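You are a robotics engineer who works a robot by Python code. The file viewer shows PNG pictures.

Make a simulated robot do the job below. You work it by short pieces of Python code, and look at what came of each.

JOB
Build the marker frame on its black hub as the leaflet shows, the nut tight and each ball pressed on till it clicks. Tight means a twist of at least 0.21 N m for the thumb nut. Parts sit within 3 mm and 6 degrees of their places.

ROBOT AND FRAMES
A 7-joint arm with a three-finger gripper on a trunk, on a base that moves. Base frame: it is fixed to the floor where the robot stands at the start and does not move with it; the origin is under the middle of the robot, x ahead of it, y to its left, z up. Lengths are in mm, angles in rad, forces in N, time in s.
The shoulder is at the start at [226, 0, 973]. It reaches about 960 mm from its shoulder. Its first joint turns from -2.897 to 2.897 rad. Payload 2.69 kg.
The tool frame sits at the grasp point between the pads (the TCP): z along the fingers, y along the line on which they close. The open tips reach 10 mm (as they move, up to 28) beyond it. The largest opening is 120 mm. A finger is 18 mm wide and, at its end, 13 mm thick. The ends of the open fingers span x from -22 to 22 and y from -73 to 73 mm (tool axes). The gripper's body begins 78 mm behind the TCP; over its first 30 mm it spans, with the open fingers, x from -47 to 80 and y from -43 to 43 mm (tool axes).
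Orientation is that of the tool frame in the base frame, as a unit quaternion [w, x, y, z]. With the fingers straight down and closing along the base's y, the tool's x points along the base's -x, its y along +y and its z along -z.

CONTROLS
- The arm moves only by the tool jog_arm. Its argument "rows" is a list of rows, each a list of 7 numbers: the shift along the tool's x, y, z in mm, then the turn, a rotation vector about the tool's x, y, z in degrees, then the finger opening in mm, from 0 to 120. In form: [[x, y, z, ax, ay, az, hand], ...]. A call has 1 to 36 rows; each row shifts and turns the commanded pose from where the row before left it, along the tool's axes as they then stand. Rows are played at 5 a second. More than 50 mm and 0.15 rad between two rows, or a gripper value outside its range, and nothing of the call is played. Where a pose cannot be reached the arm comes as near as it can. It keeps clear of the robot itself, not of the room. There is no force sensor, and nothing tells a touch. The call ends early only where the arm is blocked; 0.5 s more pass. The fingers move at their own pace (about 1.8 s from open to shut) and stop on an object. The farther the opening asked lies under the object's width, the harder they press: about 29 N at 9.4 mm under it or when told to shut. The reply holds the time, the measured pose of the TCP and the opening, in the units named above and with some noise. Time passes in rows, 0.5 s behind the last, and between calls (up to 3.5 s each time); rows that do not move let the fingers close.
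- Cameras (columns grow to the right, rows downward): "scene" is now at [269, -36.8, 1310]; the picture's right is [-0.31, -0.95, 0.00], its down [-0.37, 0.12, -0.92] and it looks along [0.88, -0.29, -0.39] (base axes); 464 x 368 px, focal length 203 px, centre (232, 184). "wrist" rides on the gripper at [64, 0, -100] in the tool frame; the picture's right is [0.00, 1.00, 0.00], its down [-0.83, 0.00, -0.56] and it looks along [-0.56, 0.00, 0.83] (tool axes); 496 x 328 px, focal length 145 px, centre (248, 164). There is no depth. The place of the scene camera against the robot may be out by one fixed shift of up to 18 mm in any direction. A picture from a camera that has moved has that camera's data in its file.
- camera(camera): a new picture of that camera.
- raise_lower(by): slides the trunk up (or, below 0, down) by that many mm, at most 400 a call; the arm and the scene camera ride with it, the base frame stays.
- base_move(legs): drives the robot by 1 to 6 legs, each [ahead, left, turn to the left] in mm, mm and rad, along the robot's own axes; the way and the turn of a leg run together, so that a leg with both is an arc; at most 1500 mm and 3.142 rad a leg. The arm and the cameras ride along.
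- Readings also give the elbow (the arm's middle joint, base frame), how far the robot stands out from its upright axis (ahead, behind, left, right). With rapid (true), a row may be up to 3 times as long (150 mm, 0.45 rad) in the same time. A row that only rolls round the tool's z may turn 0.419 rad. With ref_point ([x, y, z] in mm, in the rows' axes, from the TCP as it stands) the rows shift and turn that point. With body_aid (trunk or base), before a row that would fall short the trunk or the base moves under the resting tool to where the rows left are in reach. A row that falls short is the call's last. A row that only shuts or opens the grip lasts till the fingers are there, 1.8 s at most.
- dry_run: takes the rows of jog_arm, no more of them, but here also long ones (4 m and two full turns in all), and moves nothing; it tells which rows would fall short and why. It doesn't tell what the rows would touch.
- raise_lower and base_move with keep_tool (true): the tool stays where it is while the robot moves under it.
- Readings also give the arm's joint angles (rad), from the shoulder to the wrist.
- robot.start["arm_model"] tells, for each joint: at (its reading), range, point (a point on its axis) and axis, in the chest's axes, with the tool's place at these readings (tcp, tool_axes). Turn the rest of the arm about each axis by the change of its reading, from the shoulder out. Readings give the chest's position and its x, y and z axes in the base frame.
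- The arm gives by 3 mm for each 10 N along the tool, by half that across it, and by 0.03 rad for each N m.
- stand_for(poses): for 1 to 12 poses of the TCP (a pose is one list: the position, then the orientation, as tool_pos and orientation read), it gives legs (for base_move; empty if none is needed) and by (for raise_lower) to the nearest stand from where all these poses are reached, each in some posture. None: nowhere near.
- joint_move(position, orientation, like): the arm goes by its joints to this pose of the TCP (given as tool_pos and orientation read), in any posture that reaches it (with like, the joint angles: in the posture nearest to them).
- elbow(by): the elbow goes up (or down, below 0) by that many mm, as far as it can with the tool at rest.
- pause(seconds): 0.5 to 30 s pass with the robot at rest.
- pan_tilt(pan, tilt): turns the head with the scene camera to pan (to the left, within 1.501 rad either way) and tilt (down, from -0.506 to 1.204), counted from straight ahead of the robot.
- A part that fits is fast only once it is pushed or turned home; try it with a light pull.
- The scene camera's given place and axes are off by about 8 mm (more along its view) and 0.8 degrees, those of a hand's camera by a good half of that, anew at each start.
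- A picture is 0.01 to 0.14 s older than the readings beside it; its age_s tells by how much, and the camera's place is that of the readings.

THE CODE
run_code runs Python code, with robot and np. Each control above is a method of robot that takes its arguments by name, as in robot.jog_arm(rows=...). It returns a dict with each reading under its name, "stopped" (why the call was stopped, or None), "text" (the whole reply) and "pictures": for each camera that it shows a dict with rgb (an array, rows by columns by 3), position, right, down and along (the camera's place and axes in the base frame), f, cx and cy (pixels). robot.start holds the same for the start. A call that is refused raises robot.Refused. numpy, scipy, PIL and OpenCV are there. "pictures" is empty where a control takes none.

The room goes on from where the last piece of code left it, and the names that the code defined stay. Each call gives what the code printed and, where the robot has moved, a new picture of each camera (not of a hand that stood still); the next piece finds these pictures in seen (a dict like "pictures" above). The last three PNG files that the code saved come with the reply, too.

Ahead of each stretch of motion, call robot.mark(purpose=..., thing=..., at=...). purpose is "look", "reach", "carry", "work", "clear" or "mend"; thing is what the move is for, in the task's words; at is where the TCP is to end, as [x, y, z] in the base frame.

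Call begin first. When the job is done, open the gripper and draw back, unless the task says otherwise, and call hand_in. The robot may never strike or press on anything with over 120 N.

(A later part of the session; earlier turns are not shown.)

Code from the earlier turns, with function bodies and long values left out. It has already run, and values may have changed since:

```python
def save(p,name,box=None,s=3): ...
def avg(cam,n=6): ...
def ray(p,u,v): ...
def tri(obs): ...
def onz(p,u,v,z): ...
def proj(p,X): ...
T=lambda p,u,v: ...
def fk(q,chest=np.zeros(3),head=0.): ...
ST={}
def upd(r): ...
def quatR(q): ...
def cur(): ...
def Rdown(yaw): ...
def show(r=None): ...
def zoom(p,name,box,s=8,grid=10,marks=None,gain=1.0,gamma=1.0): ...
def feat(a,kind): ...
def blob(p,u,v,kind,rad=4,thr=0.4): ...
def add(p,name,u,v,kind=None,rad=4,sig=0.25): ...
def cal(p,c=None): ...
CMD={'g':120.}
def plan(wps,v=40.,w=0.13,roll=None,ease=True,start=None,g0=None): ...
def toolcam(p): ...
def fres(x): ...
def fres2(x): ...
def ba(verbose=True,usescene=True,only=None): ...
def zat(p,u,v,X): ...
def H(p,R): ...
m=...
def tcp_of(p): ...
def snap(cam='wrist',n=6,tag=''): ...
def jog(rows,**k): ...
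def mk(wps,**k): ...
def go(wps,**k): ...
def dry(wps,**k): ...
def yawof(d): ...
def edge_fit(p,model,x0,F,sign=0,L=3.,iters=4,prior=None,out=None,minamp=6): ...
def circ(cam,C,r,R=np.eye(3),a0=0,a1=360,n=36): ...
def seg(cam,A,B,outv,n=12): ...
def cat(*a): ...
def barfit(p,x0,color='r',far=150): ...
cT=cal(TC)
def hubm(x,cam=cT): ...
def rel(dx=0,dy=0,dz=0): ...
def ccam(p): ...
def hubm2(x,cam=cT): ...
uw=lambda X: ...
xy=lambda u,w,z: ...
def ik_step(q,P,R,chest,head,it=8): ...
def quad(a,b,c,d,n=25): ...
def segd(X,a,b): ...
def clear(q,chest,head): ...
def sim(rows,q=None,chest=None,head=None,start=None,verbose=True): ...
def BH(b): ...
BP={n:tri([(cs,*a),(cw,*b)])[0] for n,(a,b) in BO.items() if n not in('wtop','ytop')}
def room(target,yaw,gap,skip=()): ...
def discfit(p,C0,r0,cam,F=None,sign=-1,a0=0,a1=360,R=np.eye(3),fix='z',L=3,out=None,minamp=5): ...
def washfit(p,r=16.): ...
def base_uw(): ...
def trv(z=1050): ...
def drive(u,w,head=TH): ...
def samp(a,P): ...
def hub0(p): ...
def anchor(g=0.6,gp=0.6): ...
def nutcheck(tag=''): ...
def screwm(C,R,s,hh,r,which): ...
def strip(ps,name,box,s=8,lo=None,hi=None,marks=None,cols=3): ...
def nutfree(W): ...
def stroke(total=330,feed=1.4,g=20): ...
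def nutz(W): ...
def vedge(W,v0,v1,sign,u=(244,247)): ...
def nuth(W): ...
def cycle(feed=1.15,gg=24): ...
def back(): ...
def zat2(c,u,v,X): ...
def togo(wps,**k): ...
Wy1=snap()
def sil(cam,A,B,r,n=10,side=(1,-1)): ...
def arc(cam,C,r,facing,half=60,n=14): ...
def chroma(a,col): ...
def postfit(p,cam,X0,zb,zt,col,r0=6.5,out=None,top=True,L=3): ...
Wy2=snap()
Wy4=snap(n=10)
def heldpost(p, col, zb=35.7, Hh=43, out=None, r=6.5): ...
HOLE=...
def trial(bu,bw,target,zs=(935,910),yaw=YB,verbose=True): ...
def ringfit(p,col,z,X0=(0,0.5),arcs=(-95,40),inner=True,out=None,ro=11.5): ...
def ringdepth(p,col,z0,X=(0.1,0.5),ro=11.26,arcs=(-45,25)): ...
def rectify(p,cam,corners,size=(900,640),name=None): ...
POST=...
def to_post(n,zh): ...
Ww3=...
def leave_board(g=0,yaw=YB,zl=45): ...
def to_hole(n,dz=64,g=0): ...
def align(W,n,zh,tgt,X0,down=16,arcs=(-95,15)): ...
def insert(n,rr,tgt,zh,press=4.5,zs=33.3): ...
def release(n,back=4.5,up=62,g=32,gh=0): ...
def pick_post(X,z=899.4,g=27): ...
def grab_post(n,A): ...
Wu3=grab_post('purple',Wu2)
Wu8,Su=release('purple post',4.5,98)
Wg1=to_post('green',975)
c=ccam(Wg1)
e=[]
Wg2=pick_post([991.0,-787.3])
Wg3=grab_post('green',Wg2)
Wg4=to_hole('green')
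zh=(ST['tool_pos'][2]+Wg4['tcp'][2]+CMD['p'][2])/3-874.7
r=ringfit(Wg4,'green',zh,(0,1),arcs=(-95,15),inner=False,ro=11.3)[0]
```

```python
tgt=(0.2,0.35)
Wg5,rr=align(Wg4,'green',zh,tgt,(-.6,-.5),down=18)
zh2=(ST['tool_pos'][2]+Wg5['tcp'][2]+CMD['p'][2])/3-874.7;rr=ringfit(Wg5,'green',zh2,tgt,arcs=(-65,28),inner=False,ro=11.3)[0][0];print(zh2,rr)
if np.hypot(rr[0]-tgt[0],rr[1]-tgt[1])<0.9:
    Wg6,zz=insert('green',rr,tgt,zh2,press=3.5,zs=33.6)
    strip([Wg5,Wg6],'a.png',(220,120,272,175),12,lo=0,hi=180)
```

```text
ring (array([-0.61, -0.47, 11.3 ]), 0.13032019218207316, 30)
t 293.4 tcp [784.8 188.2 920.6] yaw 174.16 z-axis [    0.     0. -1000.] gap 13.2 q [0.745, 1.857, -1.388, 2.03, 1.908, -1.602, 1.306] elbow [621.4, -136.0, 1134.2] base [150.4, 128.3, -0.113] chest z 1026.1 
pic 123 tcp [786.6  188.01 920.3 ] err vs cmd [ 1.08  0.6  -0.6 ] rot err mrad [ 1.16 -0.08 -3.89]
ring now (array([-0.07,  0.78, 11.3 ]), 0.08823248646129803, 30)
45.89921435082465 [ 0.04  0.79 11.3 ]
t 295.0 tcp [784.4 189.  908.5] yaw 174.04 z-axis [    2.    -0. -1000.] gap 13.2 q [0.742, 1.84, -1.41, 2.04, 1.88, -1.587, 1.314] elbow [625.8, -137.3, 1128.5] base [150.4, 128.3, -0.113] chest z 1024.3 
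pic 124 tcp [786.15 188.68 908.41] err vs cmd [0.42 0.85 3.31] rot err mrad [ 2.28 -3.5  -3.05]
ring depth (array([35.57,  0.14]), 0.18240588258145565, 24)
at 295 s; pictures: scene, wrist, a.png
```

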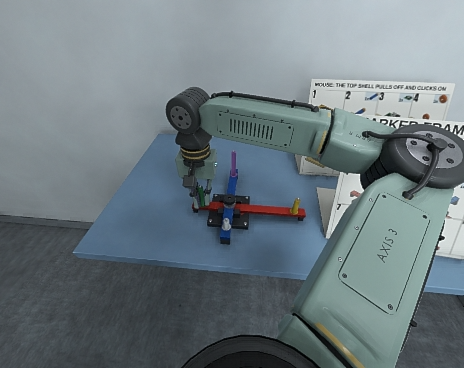

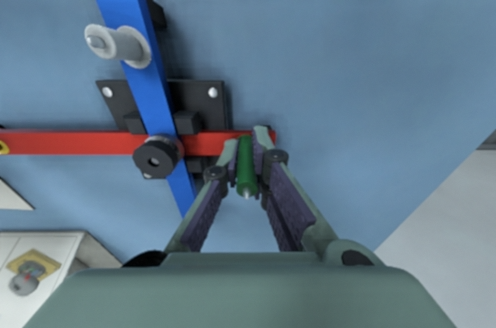

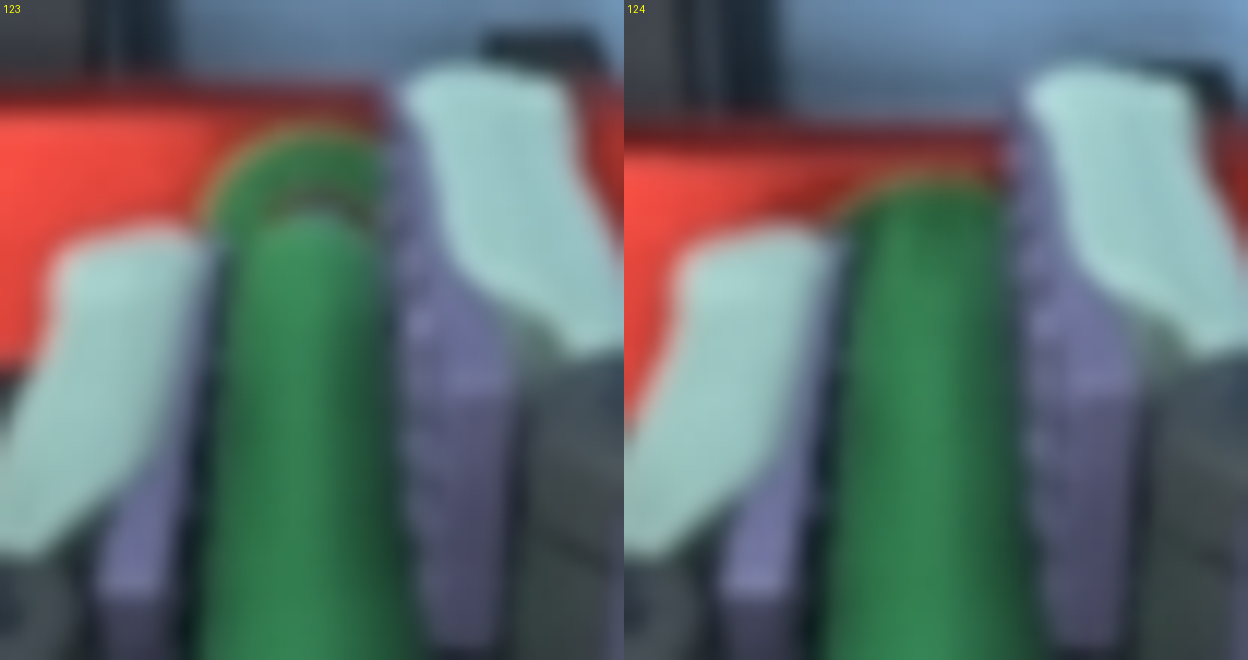

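```python
Wg7,Sg=release('green post',3.3,80)
zoom(Sg,'b.png',(180,140,330,250),7)
def ballm(cam,C,r,a0=0,a1=360,n=40):
    v=C-cam['position'];D=np.linalg.norm(v);v=v/D;e1=-cam['down']-v*(-cam['down']@v);e1/=np.linalg.norm(e1);e2=np.cross(v,e1)
    return circ(cam,C-v*r*r/D,r*np.sqrt(1-(r/D)**2),np.stack([e1,e2,v],1),a0,a1,n)   # angle 0 = picture's top, 90 = right
def ballfit(p,cam,X0,z=None,r=None,arcs=((0,360),),out=None,L=3,F=None,sign=-1,minamp=2):
    F=p['rgb'][...,2] if F is None else F
    if z is not None: m=lambda x:cat(*[ballm(cam,np.array([x[0],x[1],z]),x[2],*a,n=int((a[1]-a[0])/8)) for a in arcs]);x0=[X0[0],X0[1],10]
    else: m=lambda x:cat(*[ballm(cam,x[:3],r,*a,n=int((a[1]-a[0])/8)) for a in arcs]);x0=X0
    return edge_fit(p,m,x0,F,sign,L=L,out=out,minamp=minamp)
for p in(Wy1,Wy2,Wy4,Ww3,Wg1,Wg2,Wg3):
    c=ccam(p);print(p['id'],[np.round(ballfit(p,c,BP[n],z=864)[0],1) for n in('b3','b4')])
c=ccam(Wg3)
for u in(200,234,270,300,340):
    vp=proj(c,[968,-790,865.5])[1]
    a=Wg3['rgb'].mean(2)[:,u];print(u,np.round(a[104:120]).astype(int))
zoom(Wg3,'a.png',(160,60,380,160),6,gamma=1)
```

```text
t 295.9 tcp [785.1 188.8 908.2] yaw 174.04 z-axis [    2.    -0. -1000.] gap 32.0 q [0.744, 1.84, -1.408, 2.044, 1.88, -1.585, 1.316] elbow [624.1, -140.2, 1127.3] base [150.4, 128.3, -0.113] chest z 1024.0 
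pic 125 tcp [784.92 188.79 906.86] err vs cmd [-0.81  0.97 -1.54] rot err mrad [ 3.38 -4.26 -4.44]
sim: rows 8 clear 110 elbow leaf ikerr 0.0 q [ 0.96  2.01 -0.88  2.26  2.36 -1.75  1.53] elbow uw [ 561.61 -107.22 1196.48]
t 297.9 tcp [ 622.2  178.3 1050.1] yaw 173.93 z-axis [    8.    -0. -1000.] gap 32.0 q [0.967, 2.009, -0.871, 2.272, 2.353, -1.74, 1.531] elbow [545.6, -164.3, 1199.8] base [150.4, 128.3, -0.113] chest z 1026.1 
83 [array([ 943.6, -730.5,   10.1]), array([ 952.2, -796.7,   10.1])]
84 [array([ 944. , -730.4,   10.2]), array([ 952.7, -796.3,   10.3])]
86 [array([ 944.2, -730.5,   10. ]), array([ 952.6, -795.9,   10. ])]
104 [array([ 943.3, -730.1,   10.2]), array([ 952.1, -795.5,   10.2])]
119 [array([ 944.6, -728.9,   10. ]), array([ 953.1, -794.9,   10.2])]
120 [array([ 944.1, -729.9,   10.3]), array([ 952.8, -796.2,   10.2])]
121 [array([ 944.2, -729.5,   10. ]), array([ 952.7, -795.5,   10.2])]
200 [108 101 101 106 115 131 148 153 151 151 150 150 147 146 144 143]
234 [169 161 152 142 129 111 110 127 130 131 137 142 143 145 146 145]
270 [118 113 107 101  97  95  99 120 149 156 153 152 152 152 153 153]
300 [115 114 112 110 107 105 100  90 111 150 165 165 164 165 166 166]
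340 [125 122 120 120 116 112 107 100  90  89 119 157 169 168 167 166]
at 298 s; pictures: scene, wrist, b.png, a.png
```

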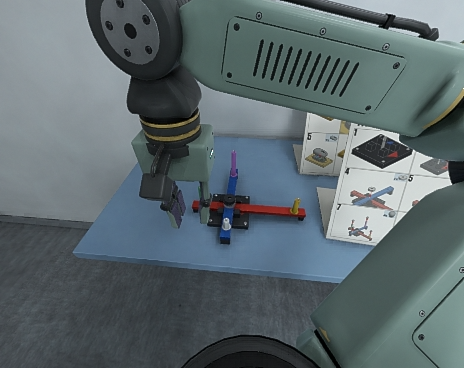

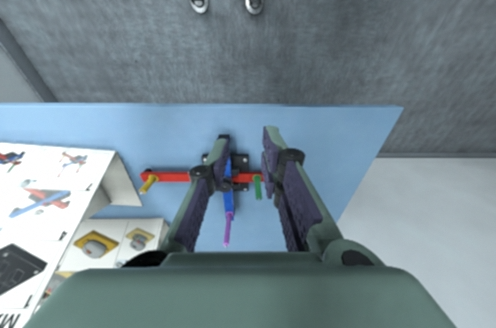

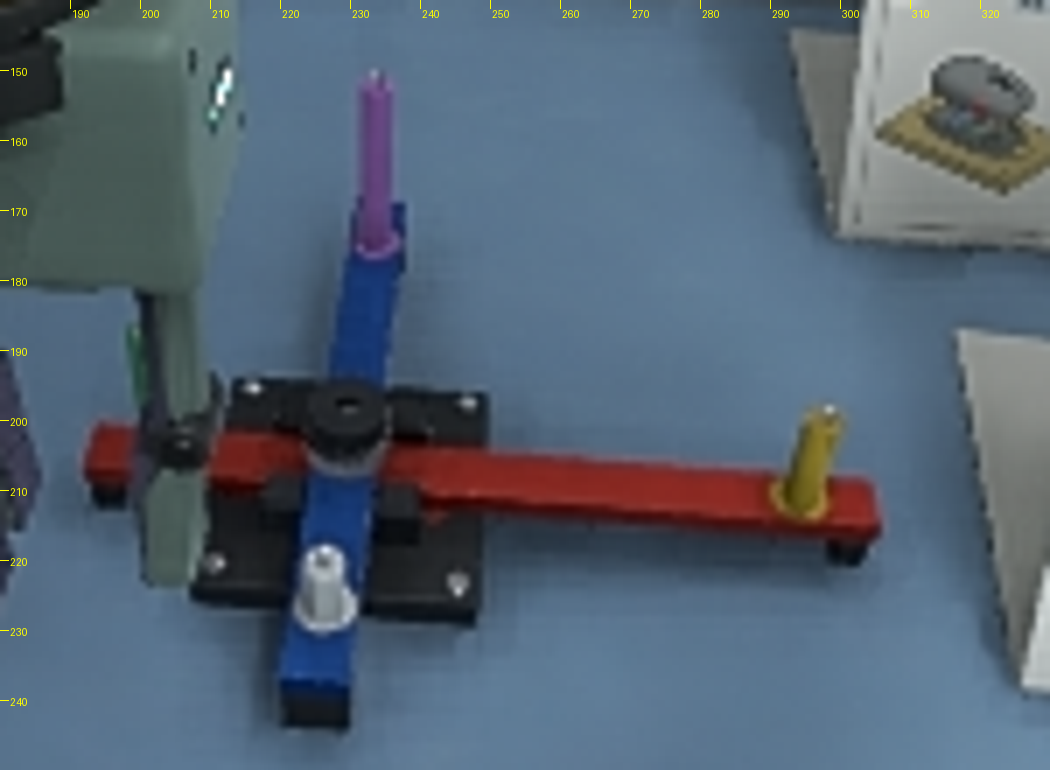

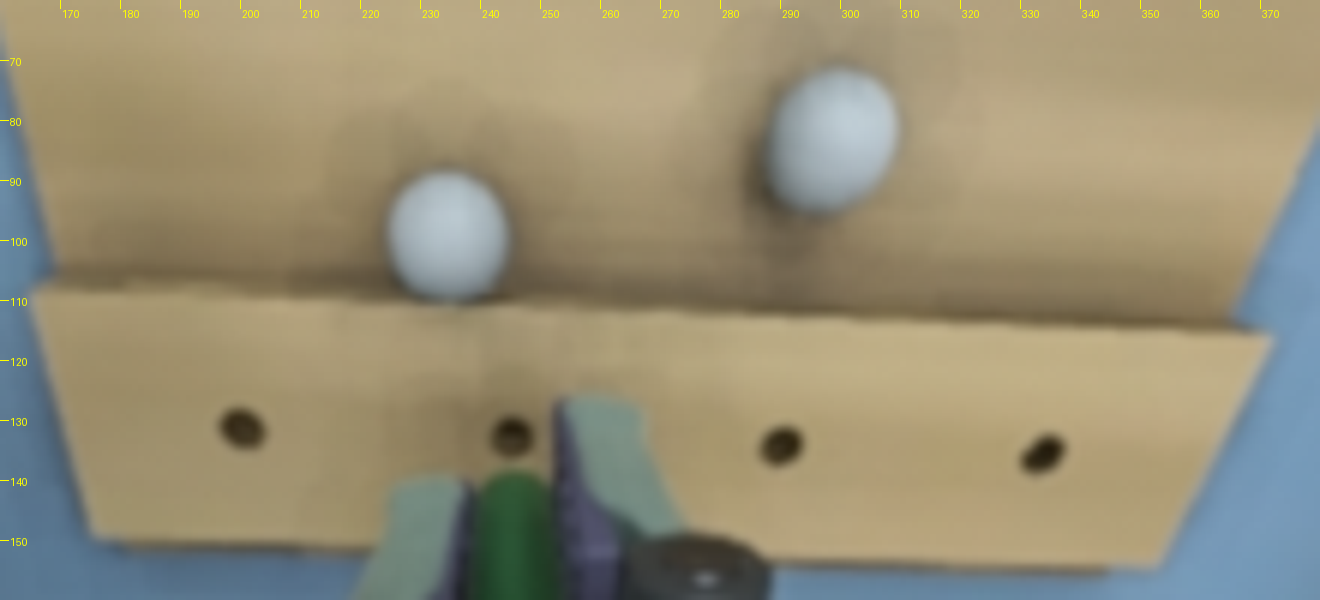

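```python
BP.update({'b3':np.array([944,-730.2,864.]),'b4':np.array([952.6,-796,864.]),'b2':np.array([848.5,-677.3,864.]),'b1':np.array([815.8,-774.3,864.])})
YR=172.8
def to_ball(n,zh=925,yaw=YR,bu=185):
    robot.mark(purpose="reach", thing="ball", at=[*BP[n][:2].tolist(),884])
    drive(bu,-650);anchor(.8,.5)
    P=BP[n]*[1,1,0]+[0,0,zh];u,w,_=uw(P)
    togo([(xy(710,-588+(w+600)*.2,1042),yaw,32),(xy(u-55,w*.85-600*.15,990),yaw,32),(P+[-4,0,18],yaw,32),(P,yaw,32)],v=42)
    return snap(n=8)
B1=to_ball('b3');c=ccam(B1);e=[]
print(ballfit(B1,c,BP['b3'],z=864,out=e),ballfit(B1,c,BP['b3'],r=10),ballfit(B1,c,BP['b4'],z=864))
zoom(B1,'a.png',(150,95,310,195),8,marks=e)
```

```text
t 304.3 tcp [ 589.7 -612.2 1049. ] yaw 174.04 z-axis [    4.     2. -1000.] gap 32.0 q [0.965, 2.007, -0.874, 2.271, 2.354, -1.742, 1.529] elbow [515.5, -956.5, 1198.7] base [116.8, -664.3, -0.106] chest z 1025.2 
base uw [ 184.48 -648.77    0.  ] cmd [ 589.7  -612.2  1050.05] cmd yaw 174.41
sim: rows 12 clear 73 fing leaf ikerr 0.0 q [ 0.62  1.74 -1.43  1.29  1.7  -1.75  0.71] elbow uw [ 719.5  -827.55 1091.22]
t 307.3 tcp [ 945.4 -730.1  925.2] yaw 172.66 z-axis [   -2.    -2. -1000.] gap 32.0 q [0.604, 1.742, -1.436, 1.274, 1.698, -1.751, 0.709] elbow [632.1, -896.5, 1090.2] base [116.8, -664.3, -0.106] chest z 1026.3 
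pic 127 tcp [ 946.25 -729.56  925.12] err vs cmd [1.55 0.59 0.02] rot err mrad [ 1.97  1.57 -1.74]
(array([ 944.13, -730.08,   10.28]), 0.1632950093994552, 45) (array([ 942.42, -729.84,  868.31]), 0.1632950096881088, 45) (array([ 952.75, -796.05,   10.23]), 0.25345270843290696, 45)
at 307 s; pictures: scene, wrist, a.png
```

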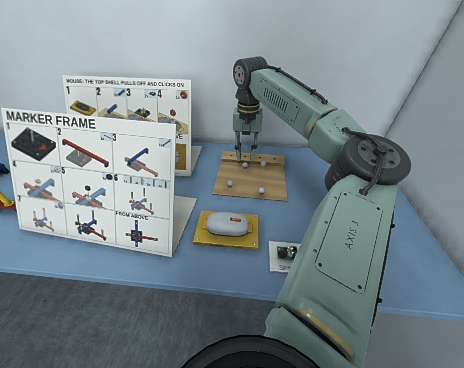

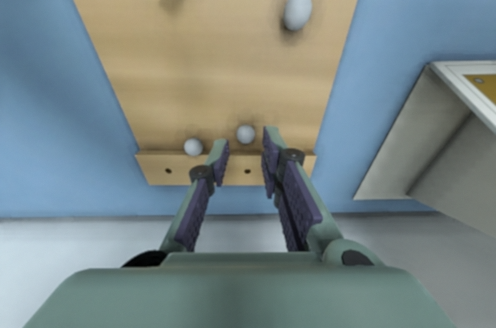

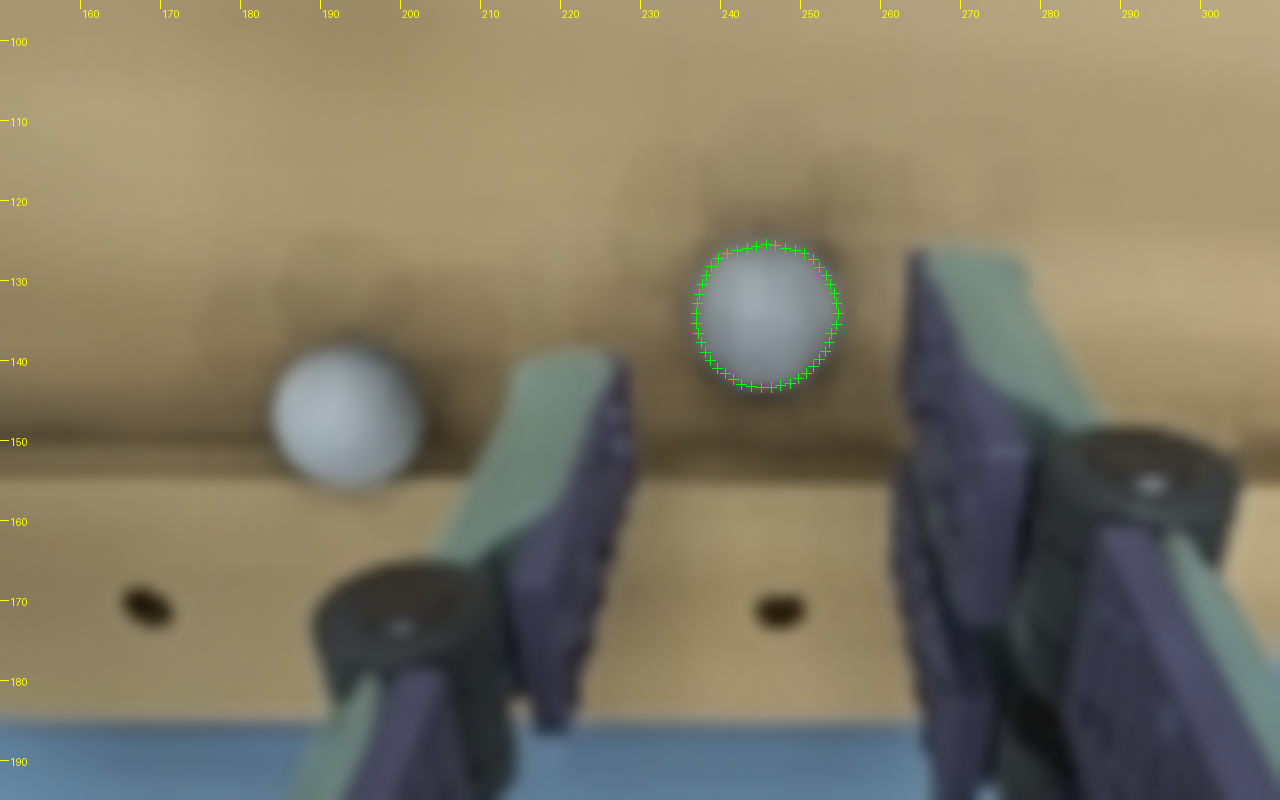

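```python
ZR=865.3
def holes(p):
    c=ccam(p);out={}
    for n,X in {'w':(1004.5,-681.7),'y':(997.7,-734.6),'g':(991,-787.8),'p':(984,-841)}.items():
        q=proj(c,[X[0],X[1],ZR])
        if not(5<q[0]<490 and 5<q[1]<245):continue
        r=discfit(p,[X[0],X[1],ZR],4,c,sign=1,L=2.5)
        if r[1]<.12 and r[2]>44 and 3.4<r[0][2]<4.5: out[n]=r[0][:2]
    return out
pics=[Wg3,Wg1,Wu3,Ww3,B1];HS=[holes(p) for p in pics];print(HS)
cams=[]
for p,h in zip(pics,HS):
    c=ccam(p);ks=[k for k in h if k in HS[0]];sh=np.mean([HS[0][k]-h[k] for k in ks],0);c['position']=c['position']+np.r_[sh,0];cams.append(c)
for n in('b3','b4'):
    obs=[]
    for p,c in zip(pics,cams):
        x=ballfit(p,c,BP[n],z=864)[0];obs.append((c,*proj(c,[x[0],x[1],864])))
    print(n,tri(obs))
c=cams[-1];c0=cams[0]
print('rack top edge',onz(c,175,154.8,ZR),onz(c,245,155.1,ZR),'from g3',onz(c0,200,109.3,ZR),onz(c0,300,112.7,ZR))
print('rack foot',zat2(c,245,149.3,onz(c,245,155.1,ZR)))
A=onz(c0,200,109.3,ZR);Bq=onz(c0,300,112.7,ZR);t=(Bq-A)/np.linalg.norm(Bq-A);nrm=np.array([t[1],-t[0],0]);print(yawof(t))
for n in('b3','b4'):
    x=ballfit(Wg3,c0,BP[n],z=864)[0];print(n,'to rack',(A-np.r_[x[:2],ZR])@nrm)
```

```text
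numpy/_core/fromnumeric.py:3860: RuntimeWarning: Mean of empty slice.
  return _methods._mean(a, axis=axis, dtype=dtype,
numpy/_core/_methods.py:144: RuntimeWarning: invalid value encountered in scalar divide
  ret = ret.dtype.type(ret / rcount)
[{'y': array([ 997.28, -734.7 ]), 'g': array([ 990.21, -788.13]), 'p': array([ 983.09, -840.7 ])}, {'w': array([1004.64, -680.98]), 'y': array([ 997.71, -733.78]), 'p': array([ 983.78, -840.2 ])}, {'w': array([1003.81, -684.12]), 'p': array([ 982.91, -841.72])}, {'y': array([ 996.28, -733.5 ])}, {'p': array([ 982.45, -840.34])}]
b3 (array([ 944.02, -730.36,  865.98]), [0.3, 0.3, 0.4, 0.4, 0.0])
b4 (array([ 952.55, -795.41,  865.77]), [0.2, 0.3, 0.0, 0.4, 0.2])
rack top edge [ 960.01 -822.12  865.3 ] [ 971.34 -734.87  865.3 ] from g3 [ 958.34 -834.27  865.3 ] [ 972.66 -725.61  865.3 ]
rack foot [ 971.32 -735.03  849.55]
82.49275486183284
b3 to rack 27.734581638424526
b4 to rack 10.706404094374205
at 307 s; pictures: none, as the robot has not moved
```

```python
ZB=865.8
def down_ball(B,n,yaw=YR,z=886.8):
    X=ballfit(B,ccam(B),BP[n],z=ZB)[0];G=np.array([X[0],X[1],z])-Rdown(yaw)[:,1]*0.4-Rdown(yaw)[:,0]*0.1
    jog(mk([(G+[0,0,18],yaw,32),(G,yaw,32)],v=14))
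    W=snap(n=8);zt=(ST['tool_pos'][2]+W['tcp'][2]+CMD['p'][2])/3-ZB;e=[]
    r=ballfit(W,cT,[0,0],z=zt,out=e);print('ball in tool',zt,r);return W,r[0],zt,e
B2,xb,zt,e=down_ball(B1,'b3');strip([B2],'a.png',(215,120,277,180),12,lo=0,hi=200,marks=e)
```

```text
t 308.7 tcp [ 944.5 -728.9  885.9] yaw 172.66 z-axis [   -2.     0. -1000.] gap 32.0 q [0.62, 1.682, -1.459, 1.319, 1.653, -1.709, 0.728] elbow [628.6, -903.2, 1070.2] base [116.8, -664.3, -0.106] chest z 1026.3 
pic 128 tcp [ 943.89 -729.79  884.04] err vs cmd [ 0.42  0.6  -2.76] rot err mrad [ 2.16  2.21 -3.55]
ball in tool 19.778660494320548 (array([ 0.52, -0.31, 10.28]), 0.2780037288513206, 45)
at 309 s; pictures: scene, wrist, a.png
```

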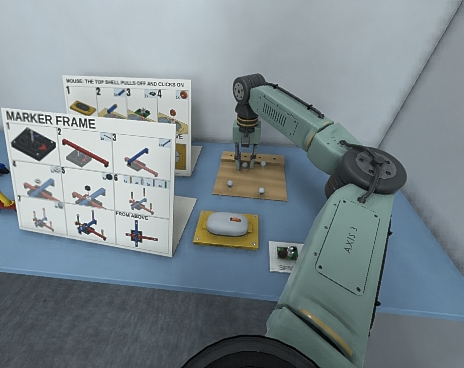

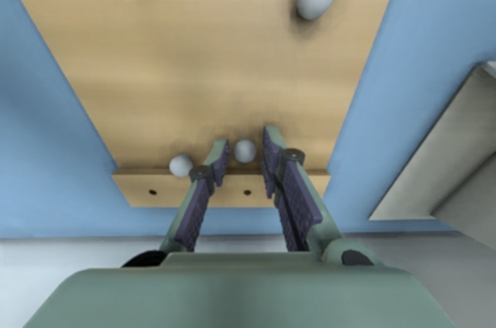

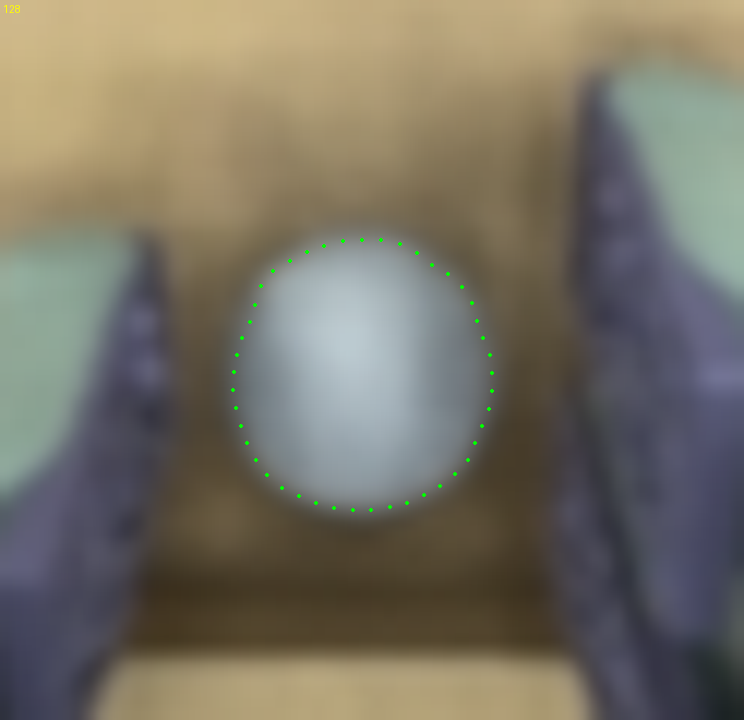

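```python
def grab_ball(xb,post):
    jog([[(xb[0]-0.1)*.8,xb[1]-0.4,0,0,0,0,32],[0,0,0,0,0,0,32],[0,0,0,0,0,0,0]])
    A=snap(n=8)
    robot.mark(purpose="carry", thing="ball", at=(HOLE[post]+[0,0,POST[post][2]+34]).tolist())
    jog([[0,0,-a,0,0,0,0] for a in(4,9,13)]);B=snap(n=8)
    for p in(A,B): print('ball',ballfit(p,cT,[0,.4],z=zt,arcs=((-50,50),(130,230))))
    strip([A,B],'a.png',(215,120,277,180),10,lo=0,hi=200);return A,B
B3,B4=grab_ball(xb,'yellow')
```

```text
t 309.9 tcp [ 945.3 -731.1  886.9] yaw 172.66 z-axis [   -2.     0. -1000.] gap 19.5 q [0.621, 1.682, -1.459, 1.319, 1.653, -1.709, 0.726] elbow [631.2, -901.4, 1069.2] base [116.8, -664.3, -0.106] chest z 1026.3 
pic 129 tcp [ 945.36 -731.37  886.02] err vs cmd [ 2.32 -0.32 -0.78] rot err mrad [ 1.45  2.63 -2.21]
t 310.9 tcp [ 944.8 -730.9  913.6] yaw 172.66 z-axis [   -2.     0. -1000.] gap 19.5 q [0.613, 1.726, -1.442, 1.293, 1.686, -1.737, 0.716] elbow [630.4, -899.2, 1084.7] base [116.8, -664.3, -0.106] chest z 1025.9 
pic 130 tcp [ 944.13 -730.91  911.95] err vs cmd [ 1.08  0.15 -0.85] rot err mrad [ 2.05  1.96 -2.19]
ball (array([ 1.03,  0.53, 10.41]), 0.14149859271544488, 24)
ball (array([ 2.17, -0.17,  9.32]), 0.47526925130695025, 20)
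at 311 s; pictures: scene, wrist, a.png
```

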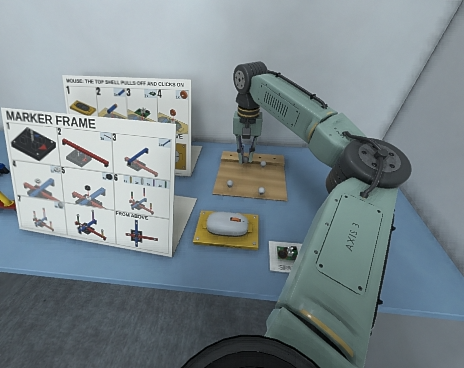

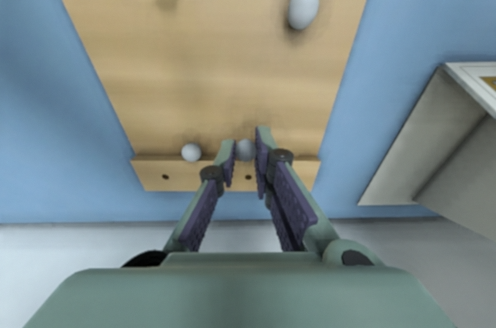

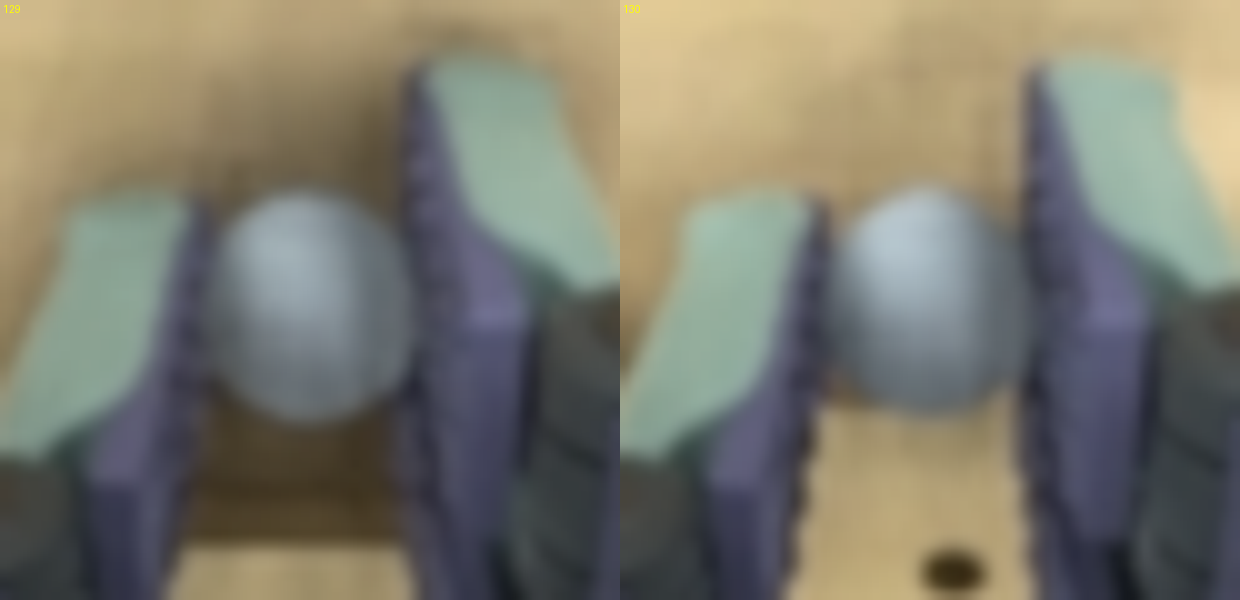

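```python
leave_board(g=0,zl=30)
H1=to_hole('yellow',dz=43+56)
S1=snap('scene',n=8)
zoom(H1,'a.png',(188,100,308,200),8)
print(ST['tool_pos'],ST['finger_gap'])
```

```text
sim: rows 12 clear 58 fing leaf ikerr 0.0 q [ 0.97  1.99 -0.87  2.27  2.35 -1.76  1.54] elbow uw [ 613.05 -898.55 1192.99]
t 313.7 tcp [ 591.1 -614.4 1049.7] yaw 174.04 z-axis [    2.    -2. -1000.] gap 19.5 q [0.97, 2.002, -0.873, 2.271, 2.354, -1.751, 1.527] elbow [512.1, -955.7, 1198.2] base [116.8, -664.3, -0.106] chest z 1024.7 
t 320.1 tcp [ 627.4  178.9 1049. ] yaw 173.93 z-axis [   -0.    -2. -1000.] gap 19.5 q [0.969, 2.0, -0.874, 2.271, 2.354, -1.751, 1.527] elbow [552.4, -163.3, 1194.7] base [149.8, 131.8, -0.111] chest z 1025.1 
base uw [135.45 146.5    0.  ] cmd [ 627.4   178.9  1049.85] cmd yaw 173.78
sim: rows 10 clear 31 fing leaf ikerr 0.0 q [ 1.25  1.64 -1.11  1.97  1.83 -1.96  0.78] elbow uw [ 502.85 -189.42 1063.99]
t 322.5 tcp [758.1 -62.4 973.1] yaw 173.93 z-axis [   -0.    -2. -1000.] gap 19.5 q [1.346, 1.85, -1.253, 1.977, 1.958, -1.738, 0.703] elbow [446.5, -232.9, 1135.2] base [149.7, 131.5, -0.111] chest z 1024.8 
pic 131 tcp [759.11 -62.39 972.16] err vs cmd [ 0.45 -0.81 -1.39] rot err mrad [ 0.69  0.61 -4.26]
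[758.1, -62.4, 973.1] 19.5
at 323 s; pictures: scene, wrist, a.png
```

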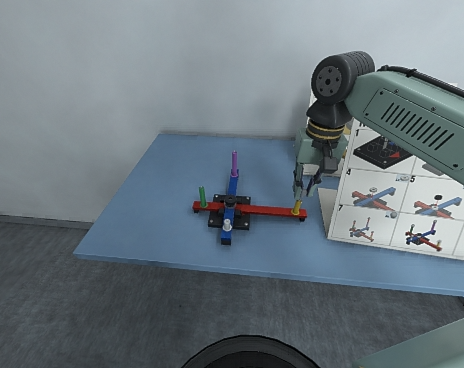

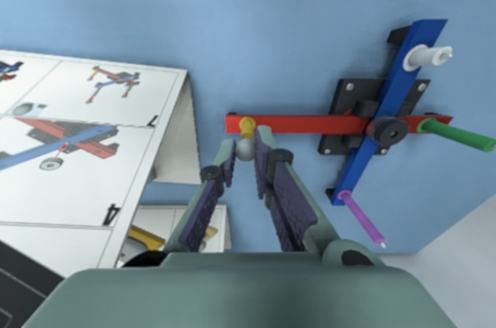

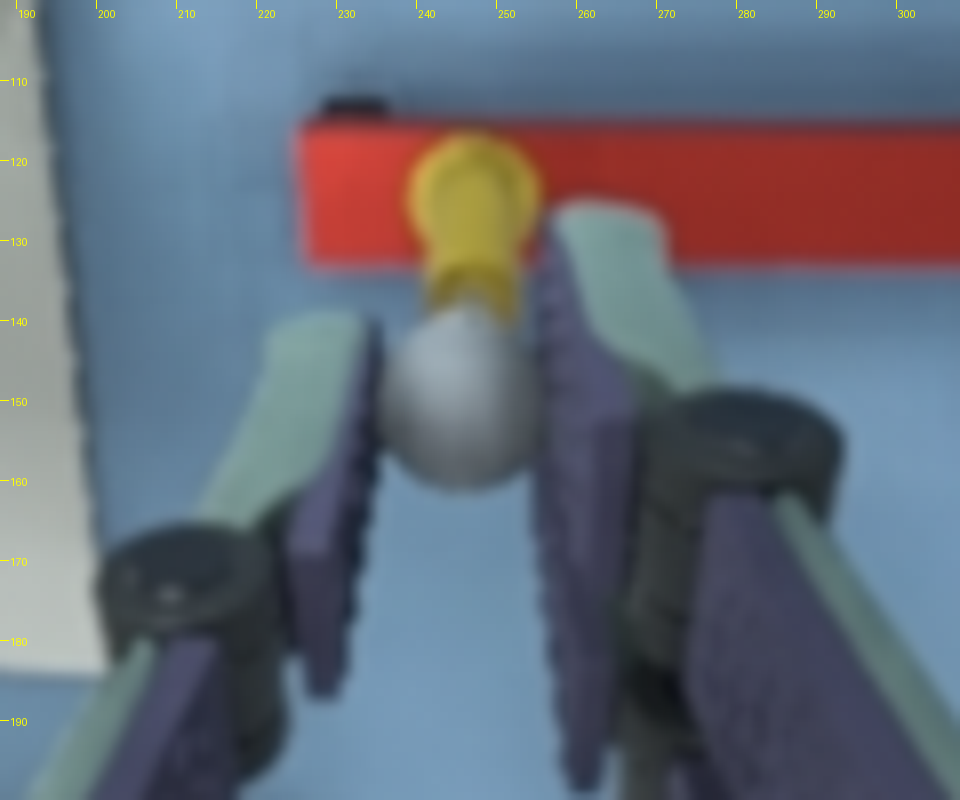

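```python
print(cT)
zc=(ST['tool_pos'][2]+H1['tcp'][2]+CMD['p'][2])/3
print(zc,zc-875)
e=[]
for ar in((-95,95),(-110,110)):
  for inner in (False,):
    print(ringfit(H1,'yellow',zc-875.5,X0=(0,0.5),arcs=ar,inner=False,out=e,ro=11.3))
print(postfit(H1,ccam(H1),[759,-61.5],875,918,'yellow'))
for z in (20,21,22): print(ballfit(H1,cT,[0,.4],z=z,arcs=((-50,50),(130,230))))
```

```text
{'position': array([ 64.85,   0.95, -98.96]), 'right': array([ 0.01,  1.  , -0.01]), 'down': array([-0.83,  0.  , -0.55]), 'along': array([-0.55,  0.01,  0.83]), 'f': np.float64(144.59042140242443), 'cx': 248.0, 'cy': 164.0, 'age_s': 0.048, 'rgb': array([[[ 76. ,  86. ,  92.5],
        [ 74.7,  84.4,  90.8],
        [ 71.5,  80.5,  87.1],
        ...,
        [ 87.5,  95.9, 101.2],
        [ 85.7,  93.9,  98.9],
        [ 85.8,  94.5,  99.2]],

       [[ 77.9,  87.9,  94.7],
        [ 74.6,  84.5,  90.9],
        [ 71.9,  81. ,  87.5],
        ...,
        [ 86.7,  95.2, 100.2],
        [ 85.7,  94.2,  99.3],
        [ 85.5,  94.2,  99. ]],

       [[ 79.4,  89.6,  96.3],
        [ 75.5,  85.4,  91.9],
        [ 72.3,  81.8,  88.1],
        ...,
        [ 86.5,  95.3, 100.3],
        [ 85.8,  94.5,  99.2],
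        [ 85.1,  93.6,  98.6]],

       ...,

       [[214.9, 223.8, 223.8],
        [205.1, 214.3, 213.6],
        [214.5, 223.2, 222.5],
        ...,
        [156.7, 169.6, 175.5],
        [156.6, 169.4, 175. ],
        [157. , 169.7, 175.7]],

       [[204.1, 213.6, 213.6],
        [211.3, 220.8, 220.1],
        [224.2, 232.8, 232.1],
        ...,
        [156.1, 169. , 174.9],
        [156.2, 169. , 174.4],
        [156.4, 169.2, 174.6]],

       [[193.5, 203.6, 203.5],
        [202.4, 212.2, 211.7],
        [207.9, 216.7, 216.2],
        ...,
        [156.6, 169.5, 175.1],
        [156.8, 169.3, 175. ],
        [156.5, 169.1, 174.4]]], shape=(328, 496, 3)), 'tcp': array([ 548.1,  173.9, 1087.5]), 'R': array([[-1.,  0.,  0.],
       [ 0.,  1.,  0.],
       [ 0.,  0., -1.]]), 'gap': 120, 'cam': 'wrist', 'base': [-3.8, 0.5, 0.001], 'id': 2}
972.9368656960936 97.9368656960936
[(array([-0.36,  1.98, 11.3 ]), 0.08468630084414198, 30)]
[(array([-0.35,  1.95, 11.3 ]), 0.10327400220149931, 30)]
(array([387329.76, -98928.39,  -9962.02]), nan, 0)
(array([ 0.04,  0.8 , 12.06]), 0.9049330512106941, 14)
(array([ 0.14,  1.26, 11.61]), 0.8810483354301077, 15)
(array([5.2 , 0.16, 6.72]), 0.6325693264953813, 24)
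at 323 s; pictures: none, as the robot has not moved
```

```python
a=H1['rgb']
e=[]
r=ballfit(H1,cT,[0.3,.45],z=21,arcs=((120,240),),sign=1,out=e);print(r)
for z in (20,21,22):
    print(z,onz(cT,(245.9,150.7),z))
m=list(circ(cT,np.array([-.35,1.96,zc-918]),6.5,np.eye(3),0,360,24)[0])+list(ballm(cT,np.array([0.3,.45,21]),10.15,0,360,36)[0])+list(circ(cT,np.array([-.35,1.96,zc-875.5]),11.3,np.eye(3),0,360,24)[0])+[proj(cT,np.array([-.35,1.96,zc-926]))]
strip([H1,H1],'a.png',(226,110,266,170),14,lo=20,hi=200,marks={1:m})
```

```text
(array([ 1.39,  0.59, 10.86]), 0.22910727414116608, 14)
Traceback (most recent call last):
  File "code121", line 5, in <module>
    print(z,onz(cT,(245.9,150.7),z))
            ~~~^^^^^^^^^^^^^^^^^^^^
TypeError: onz() missing 1 required positional argument: 'z'
at 323 s; pictures: none, as the robot has not moved
```

```python
for z in (20,21,22):
    print(z,onz(cT,245.9,150.7,z))
m=list(circ(cT,np.array([-.35,1.96,zc-918]),6.5,np.eye(3),0,360,24)[0])+list(ballm(cT,np.array([0.3,.45,21]),10.15,0,360,36)[0])+list(circ(cT,np.array([-.35,1.96,zc-875.5]),11.3,np.eye(3),0,360,24)[0])+[proj(cT,np.array([-.35,1.96,zc-926]))]
strip([H1,H1],'a.png',(226,110,266,170),14,lo=20,hi=200,marks={1:m})
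```

```text
20 [ 1.17  0.38 20.  ]
21 [ 0.64  0.37 21.  ]
22 [ 0.1   0.37 22.  ]
at 323 s; pictures: a.png
```

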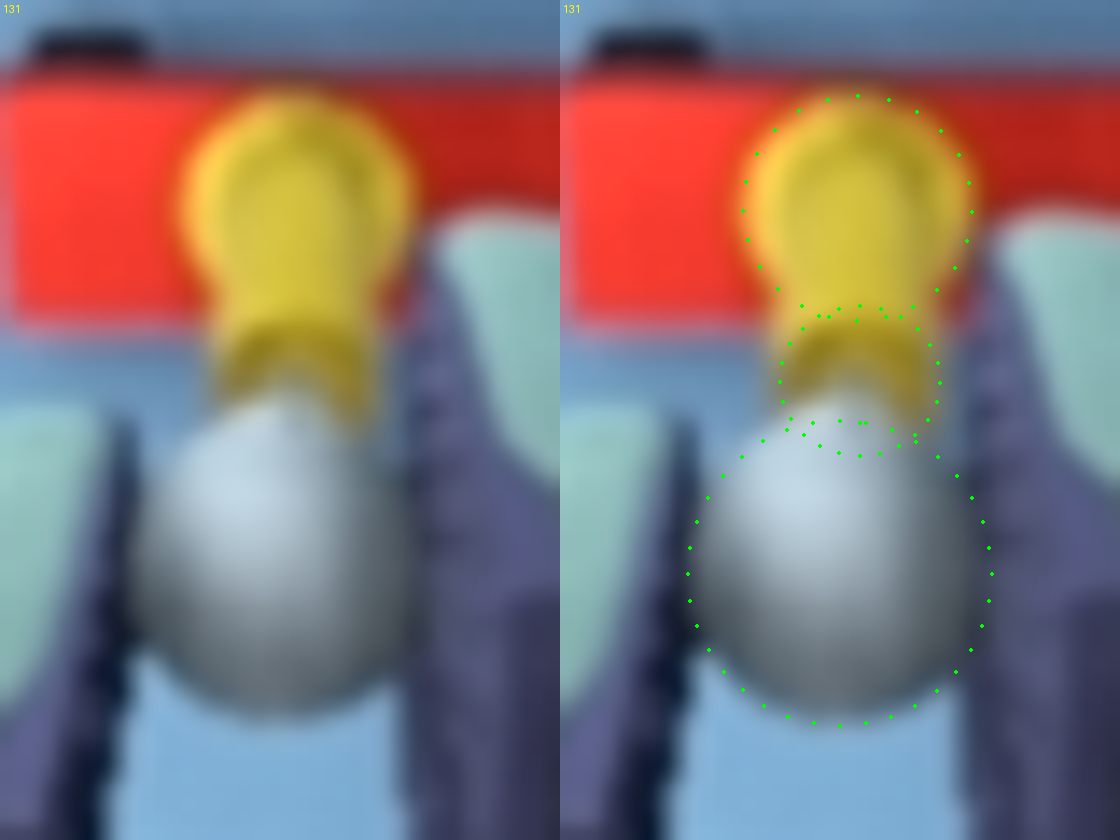

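```python
jog([[-0.7,1.5,4,0,0,0,0],[0,0,3.5,0,0,0,0]])
H2=snap(n=10)
def zest(p): return (ST['tool_pos'][2]+p['tcp'][2]+CMD['p'][2])/3
zc=zest(H2);print(zc)
r=ringfit(H2,'yellow',zc-875.5,X0=(0,0.5),arcs=(-95,95),inner=False,ro=11.3);print(r);X=r[0][0]
m=list(circ(cT,np.array([X[0],X[1],zc-920]),7,np.eye(3),0,360,24)[0])+list(ballm(cT,np.array([0.5,.4,21]),10.15,0,360,36)[0])+list(circ(cT,np.array([X[0],X[1],zc-875.5]),11.3,np.eye(3),0,360,24)[0])
strip([H2,H2],'a.png',(226,110,266,170),14,lo=20,hi=200,marks={1:m})
S2=snap('scene',n=10)
zoom(S2,'b.png',(280,165,325,225),14)
```

```text
t 323.2 tcp [759.7 -60.9 965.8] yaw 174.04 z-axis [    0.     0. -1000.] gap 19.5 q [1.34, 1.841, -1.264, 1.986, 1.946, -1.731, 0.71] elbow [449.1, -235.8, 1128.3] base [149.7, 131.5, -0.111] chest z 1025.2 
pic 133 tcp [760.8  -59.73 965.56] err vs cmd [ 1.29  0.45 -0.49] rot err mrad [ 1.86 -1.09 -2.  ]
965.8040600968674
[(array([ 0.78,  0.36, 11.3 ]), 0.06855854595385552, 30)]
at 323 s; pictures: scene, wrist, a.png, b.png
```

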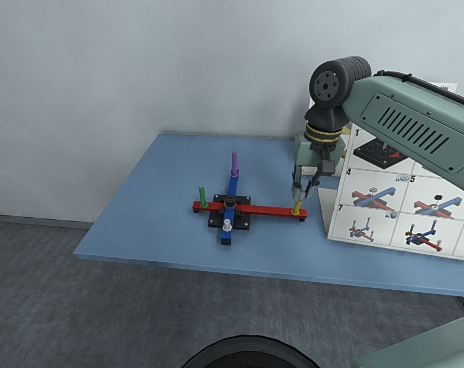

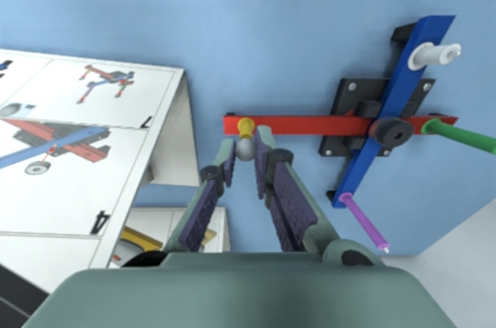

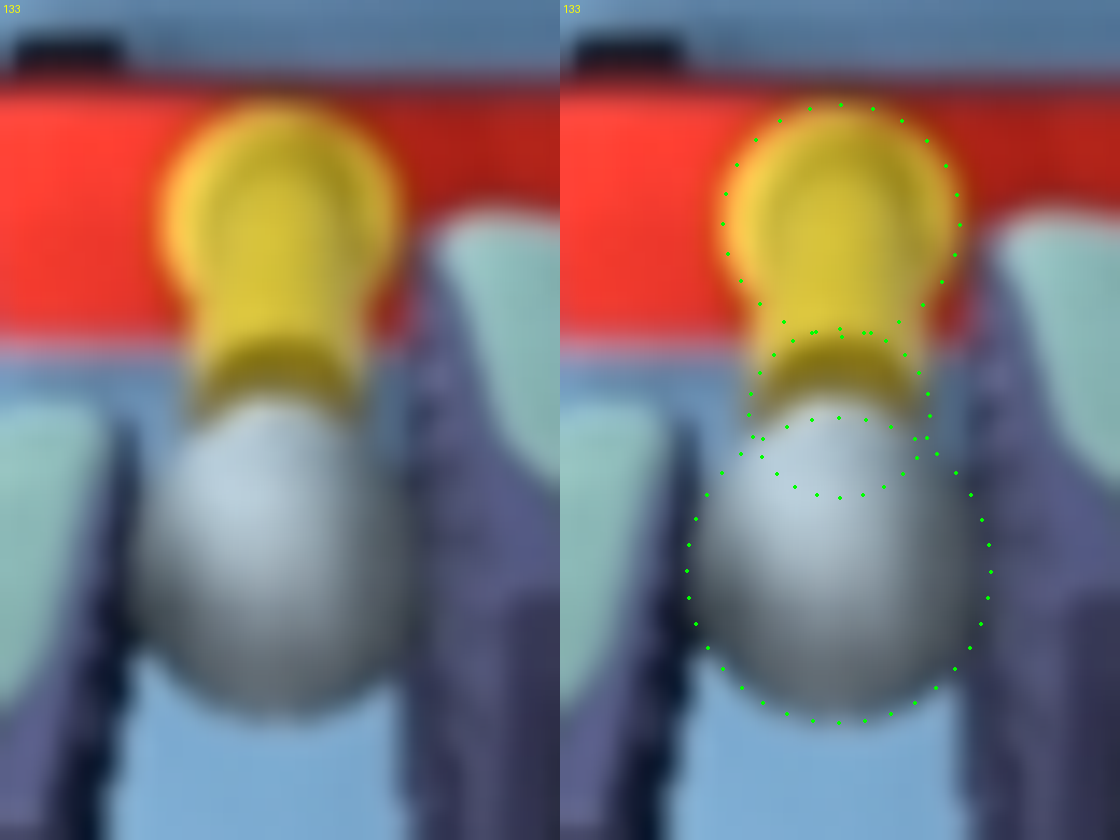

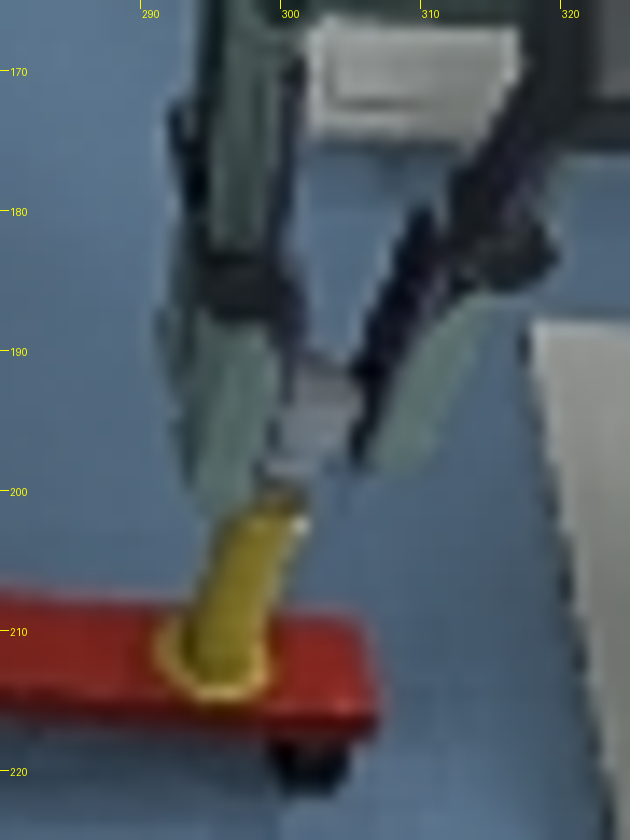

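```python
robot.mark(purpose="work", thing="ball", at=[760,-60.5,952])
def meas(col,zb,n=8,arcs=(-80,80),X=(0.5,0.4)):
    p=snap(n=n);z=zest(p);zm=(ST['tool_pos'][2]+p['tcp'][2])/2
    rd=ringdepth(p,col,z-zb-.5,X=X,ro=11.3,arcs=(-45,45))
    print('cmd z %.1f meas z %.1f gap %.1f ringdepth->tcp z %.1f y %.2f'%(CMD['p'][2],zm,ST['finger_gap'],rd[0][0]+zb+.5,rd[0][1]));p['zm']=zm;return p
jog([[0.2,0,3,0,0,0,0],[0,0,3,0,0,0,0],[0,0,3,0,0,0,0],[0,0,3,0,0,0,0]])
P1=meas('yellow',875)
strip([H2,P1],'a.png',(226,110,266,170),14,lo=20,hi=200)
```

```text
t 324.3 tcp [760.1 -59.3 954.7] yaw 173.93 z-axis [    0.     0. -1000.] gap 19.5 q [1.342, 1.824, -1.281, 2.002, 1.925, -1.717, 0.716] elbow [450.2, -234.1, 1126.3] base [149.7, 131.5, -0.111] chest z 1025.2 
pic 135 tcp [759.98 -60.73 953.18] err vs cmd [ 0.66 -0.57 -0.87] rot err mrad [ 1.77  0.14 -1.95]
cmd z 954.0 meas z 953.9 gap 19.5 ringdepth->tcp z 954.6 y 0.30
at 324 s; pictures: scene, wrist, a.png
```

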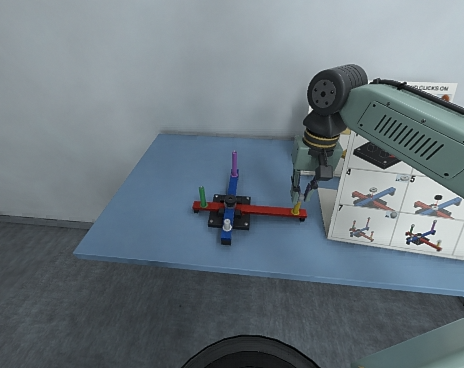

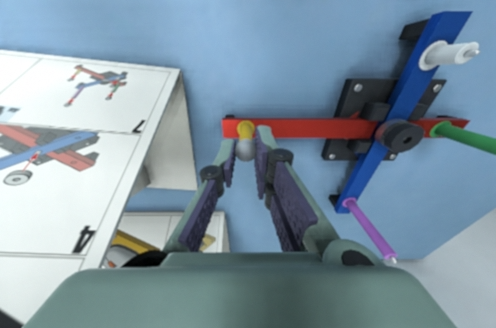

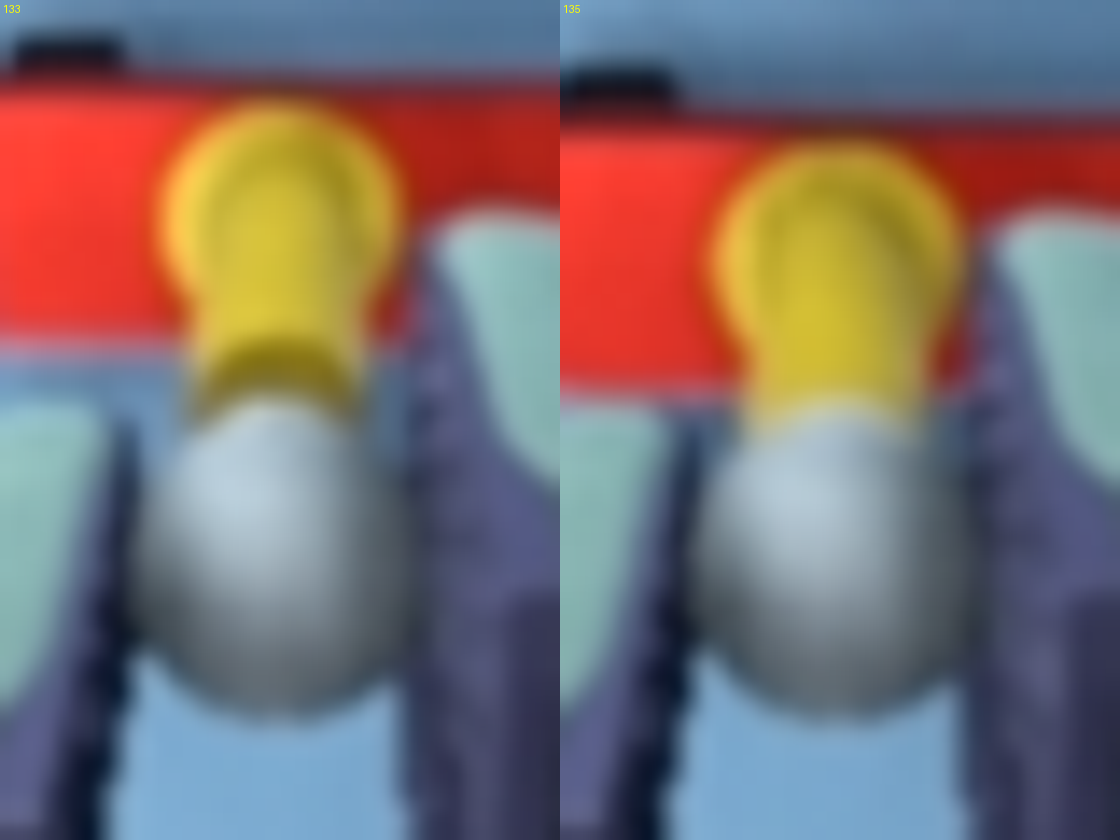

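```python
jog([[0,0,2.5,0,0,0,0],[0,0,2.5,0,0,0,0],[0,0,2,0,0,0,0]])
P2=meas('yellow',875)
strip([P1,P2],'a.png',(226,110,266,170),14,lo=20,hi=200)
for p in (H2,P1,P2): print(ballfit(p,cT,[0.3,.45],z=21,arcs=((130,230),),sign=1))
```

```text
t 325.0 tcp [758.3 -60.4 953.4] yaw 173.93 z-axis [    4.    -2. -1000.] gap 19.5 q [1.342, 1.82, -1.283, 2.005, 1.918, -1.716, 0.717] elbow [450.0, -238.2, 1122.9] base [149.7, 131.5, -0.111] chest z 1025.4 
pic 136 tcp [759.78 -60.88 954.43] err vs cmd [ 0.47 -0.71  7.38] rot err mrad [ 0.86 -5.11 -4.39]
cmd z 947.0 meas z 953.9 gap 19.5 ringdepth->tcp z 953.5 y 0.49
(array([ 0.52,  0.38, 10.23]), 0.07968878184489445, 12)
(array([ 0.6 ,  0.38, 10.3 ]), 0.08340366282914062, 12)
(array([ 0.8 ,  0.39, 10.46]), 0.08409820911919262, 11)
at 325 s; pictures: scene, wrist, a.png
```

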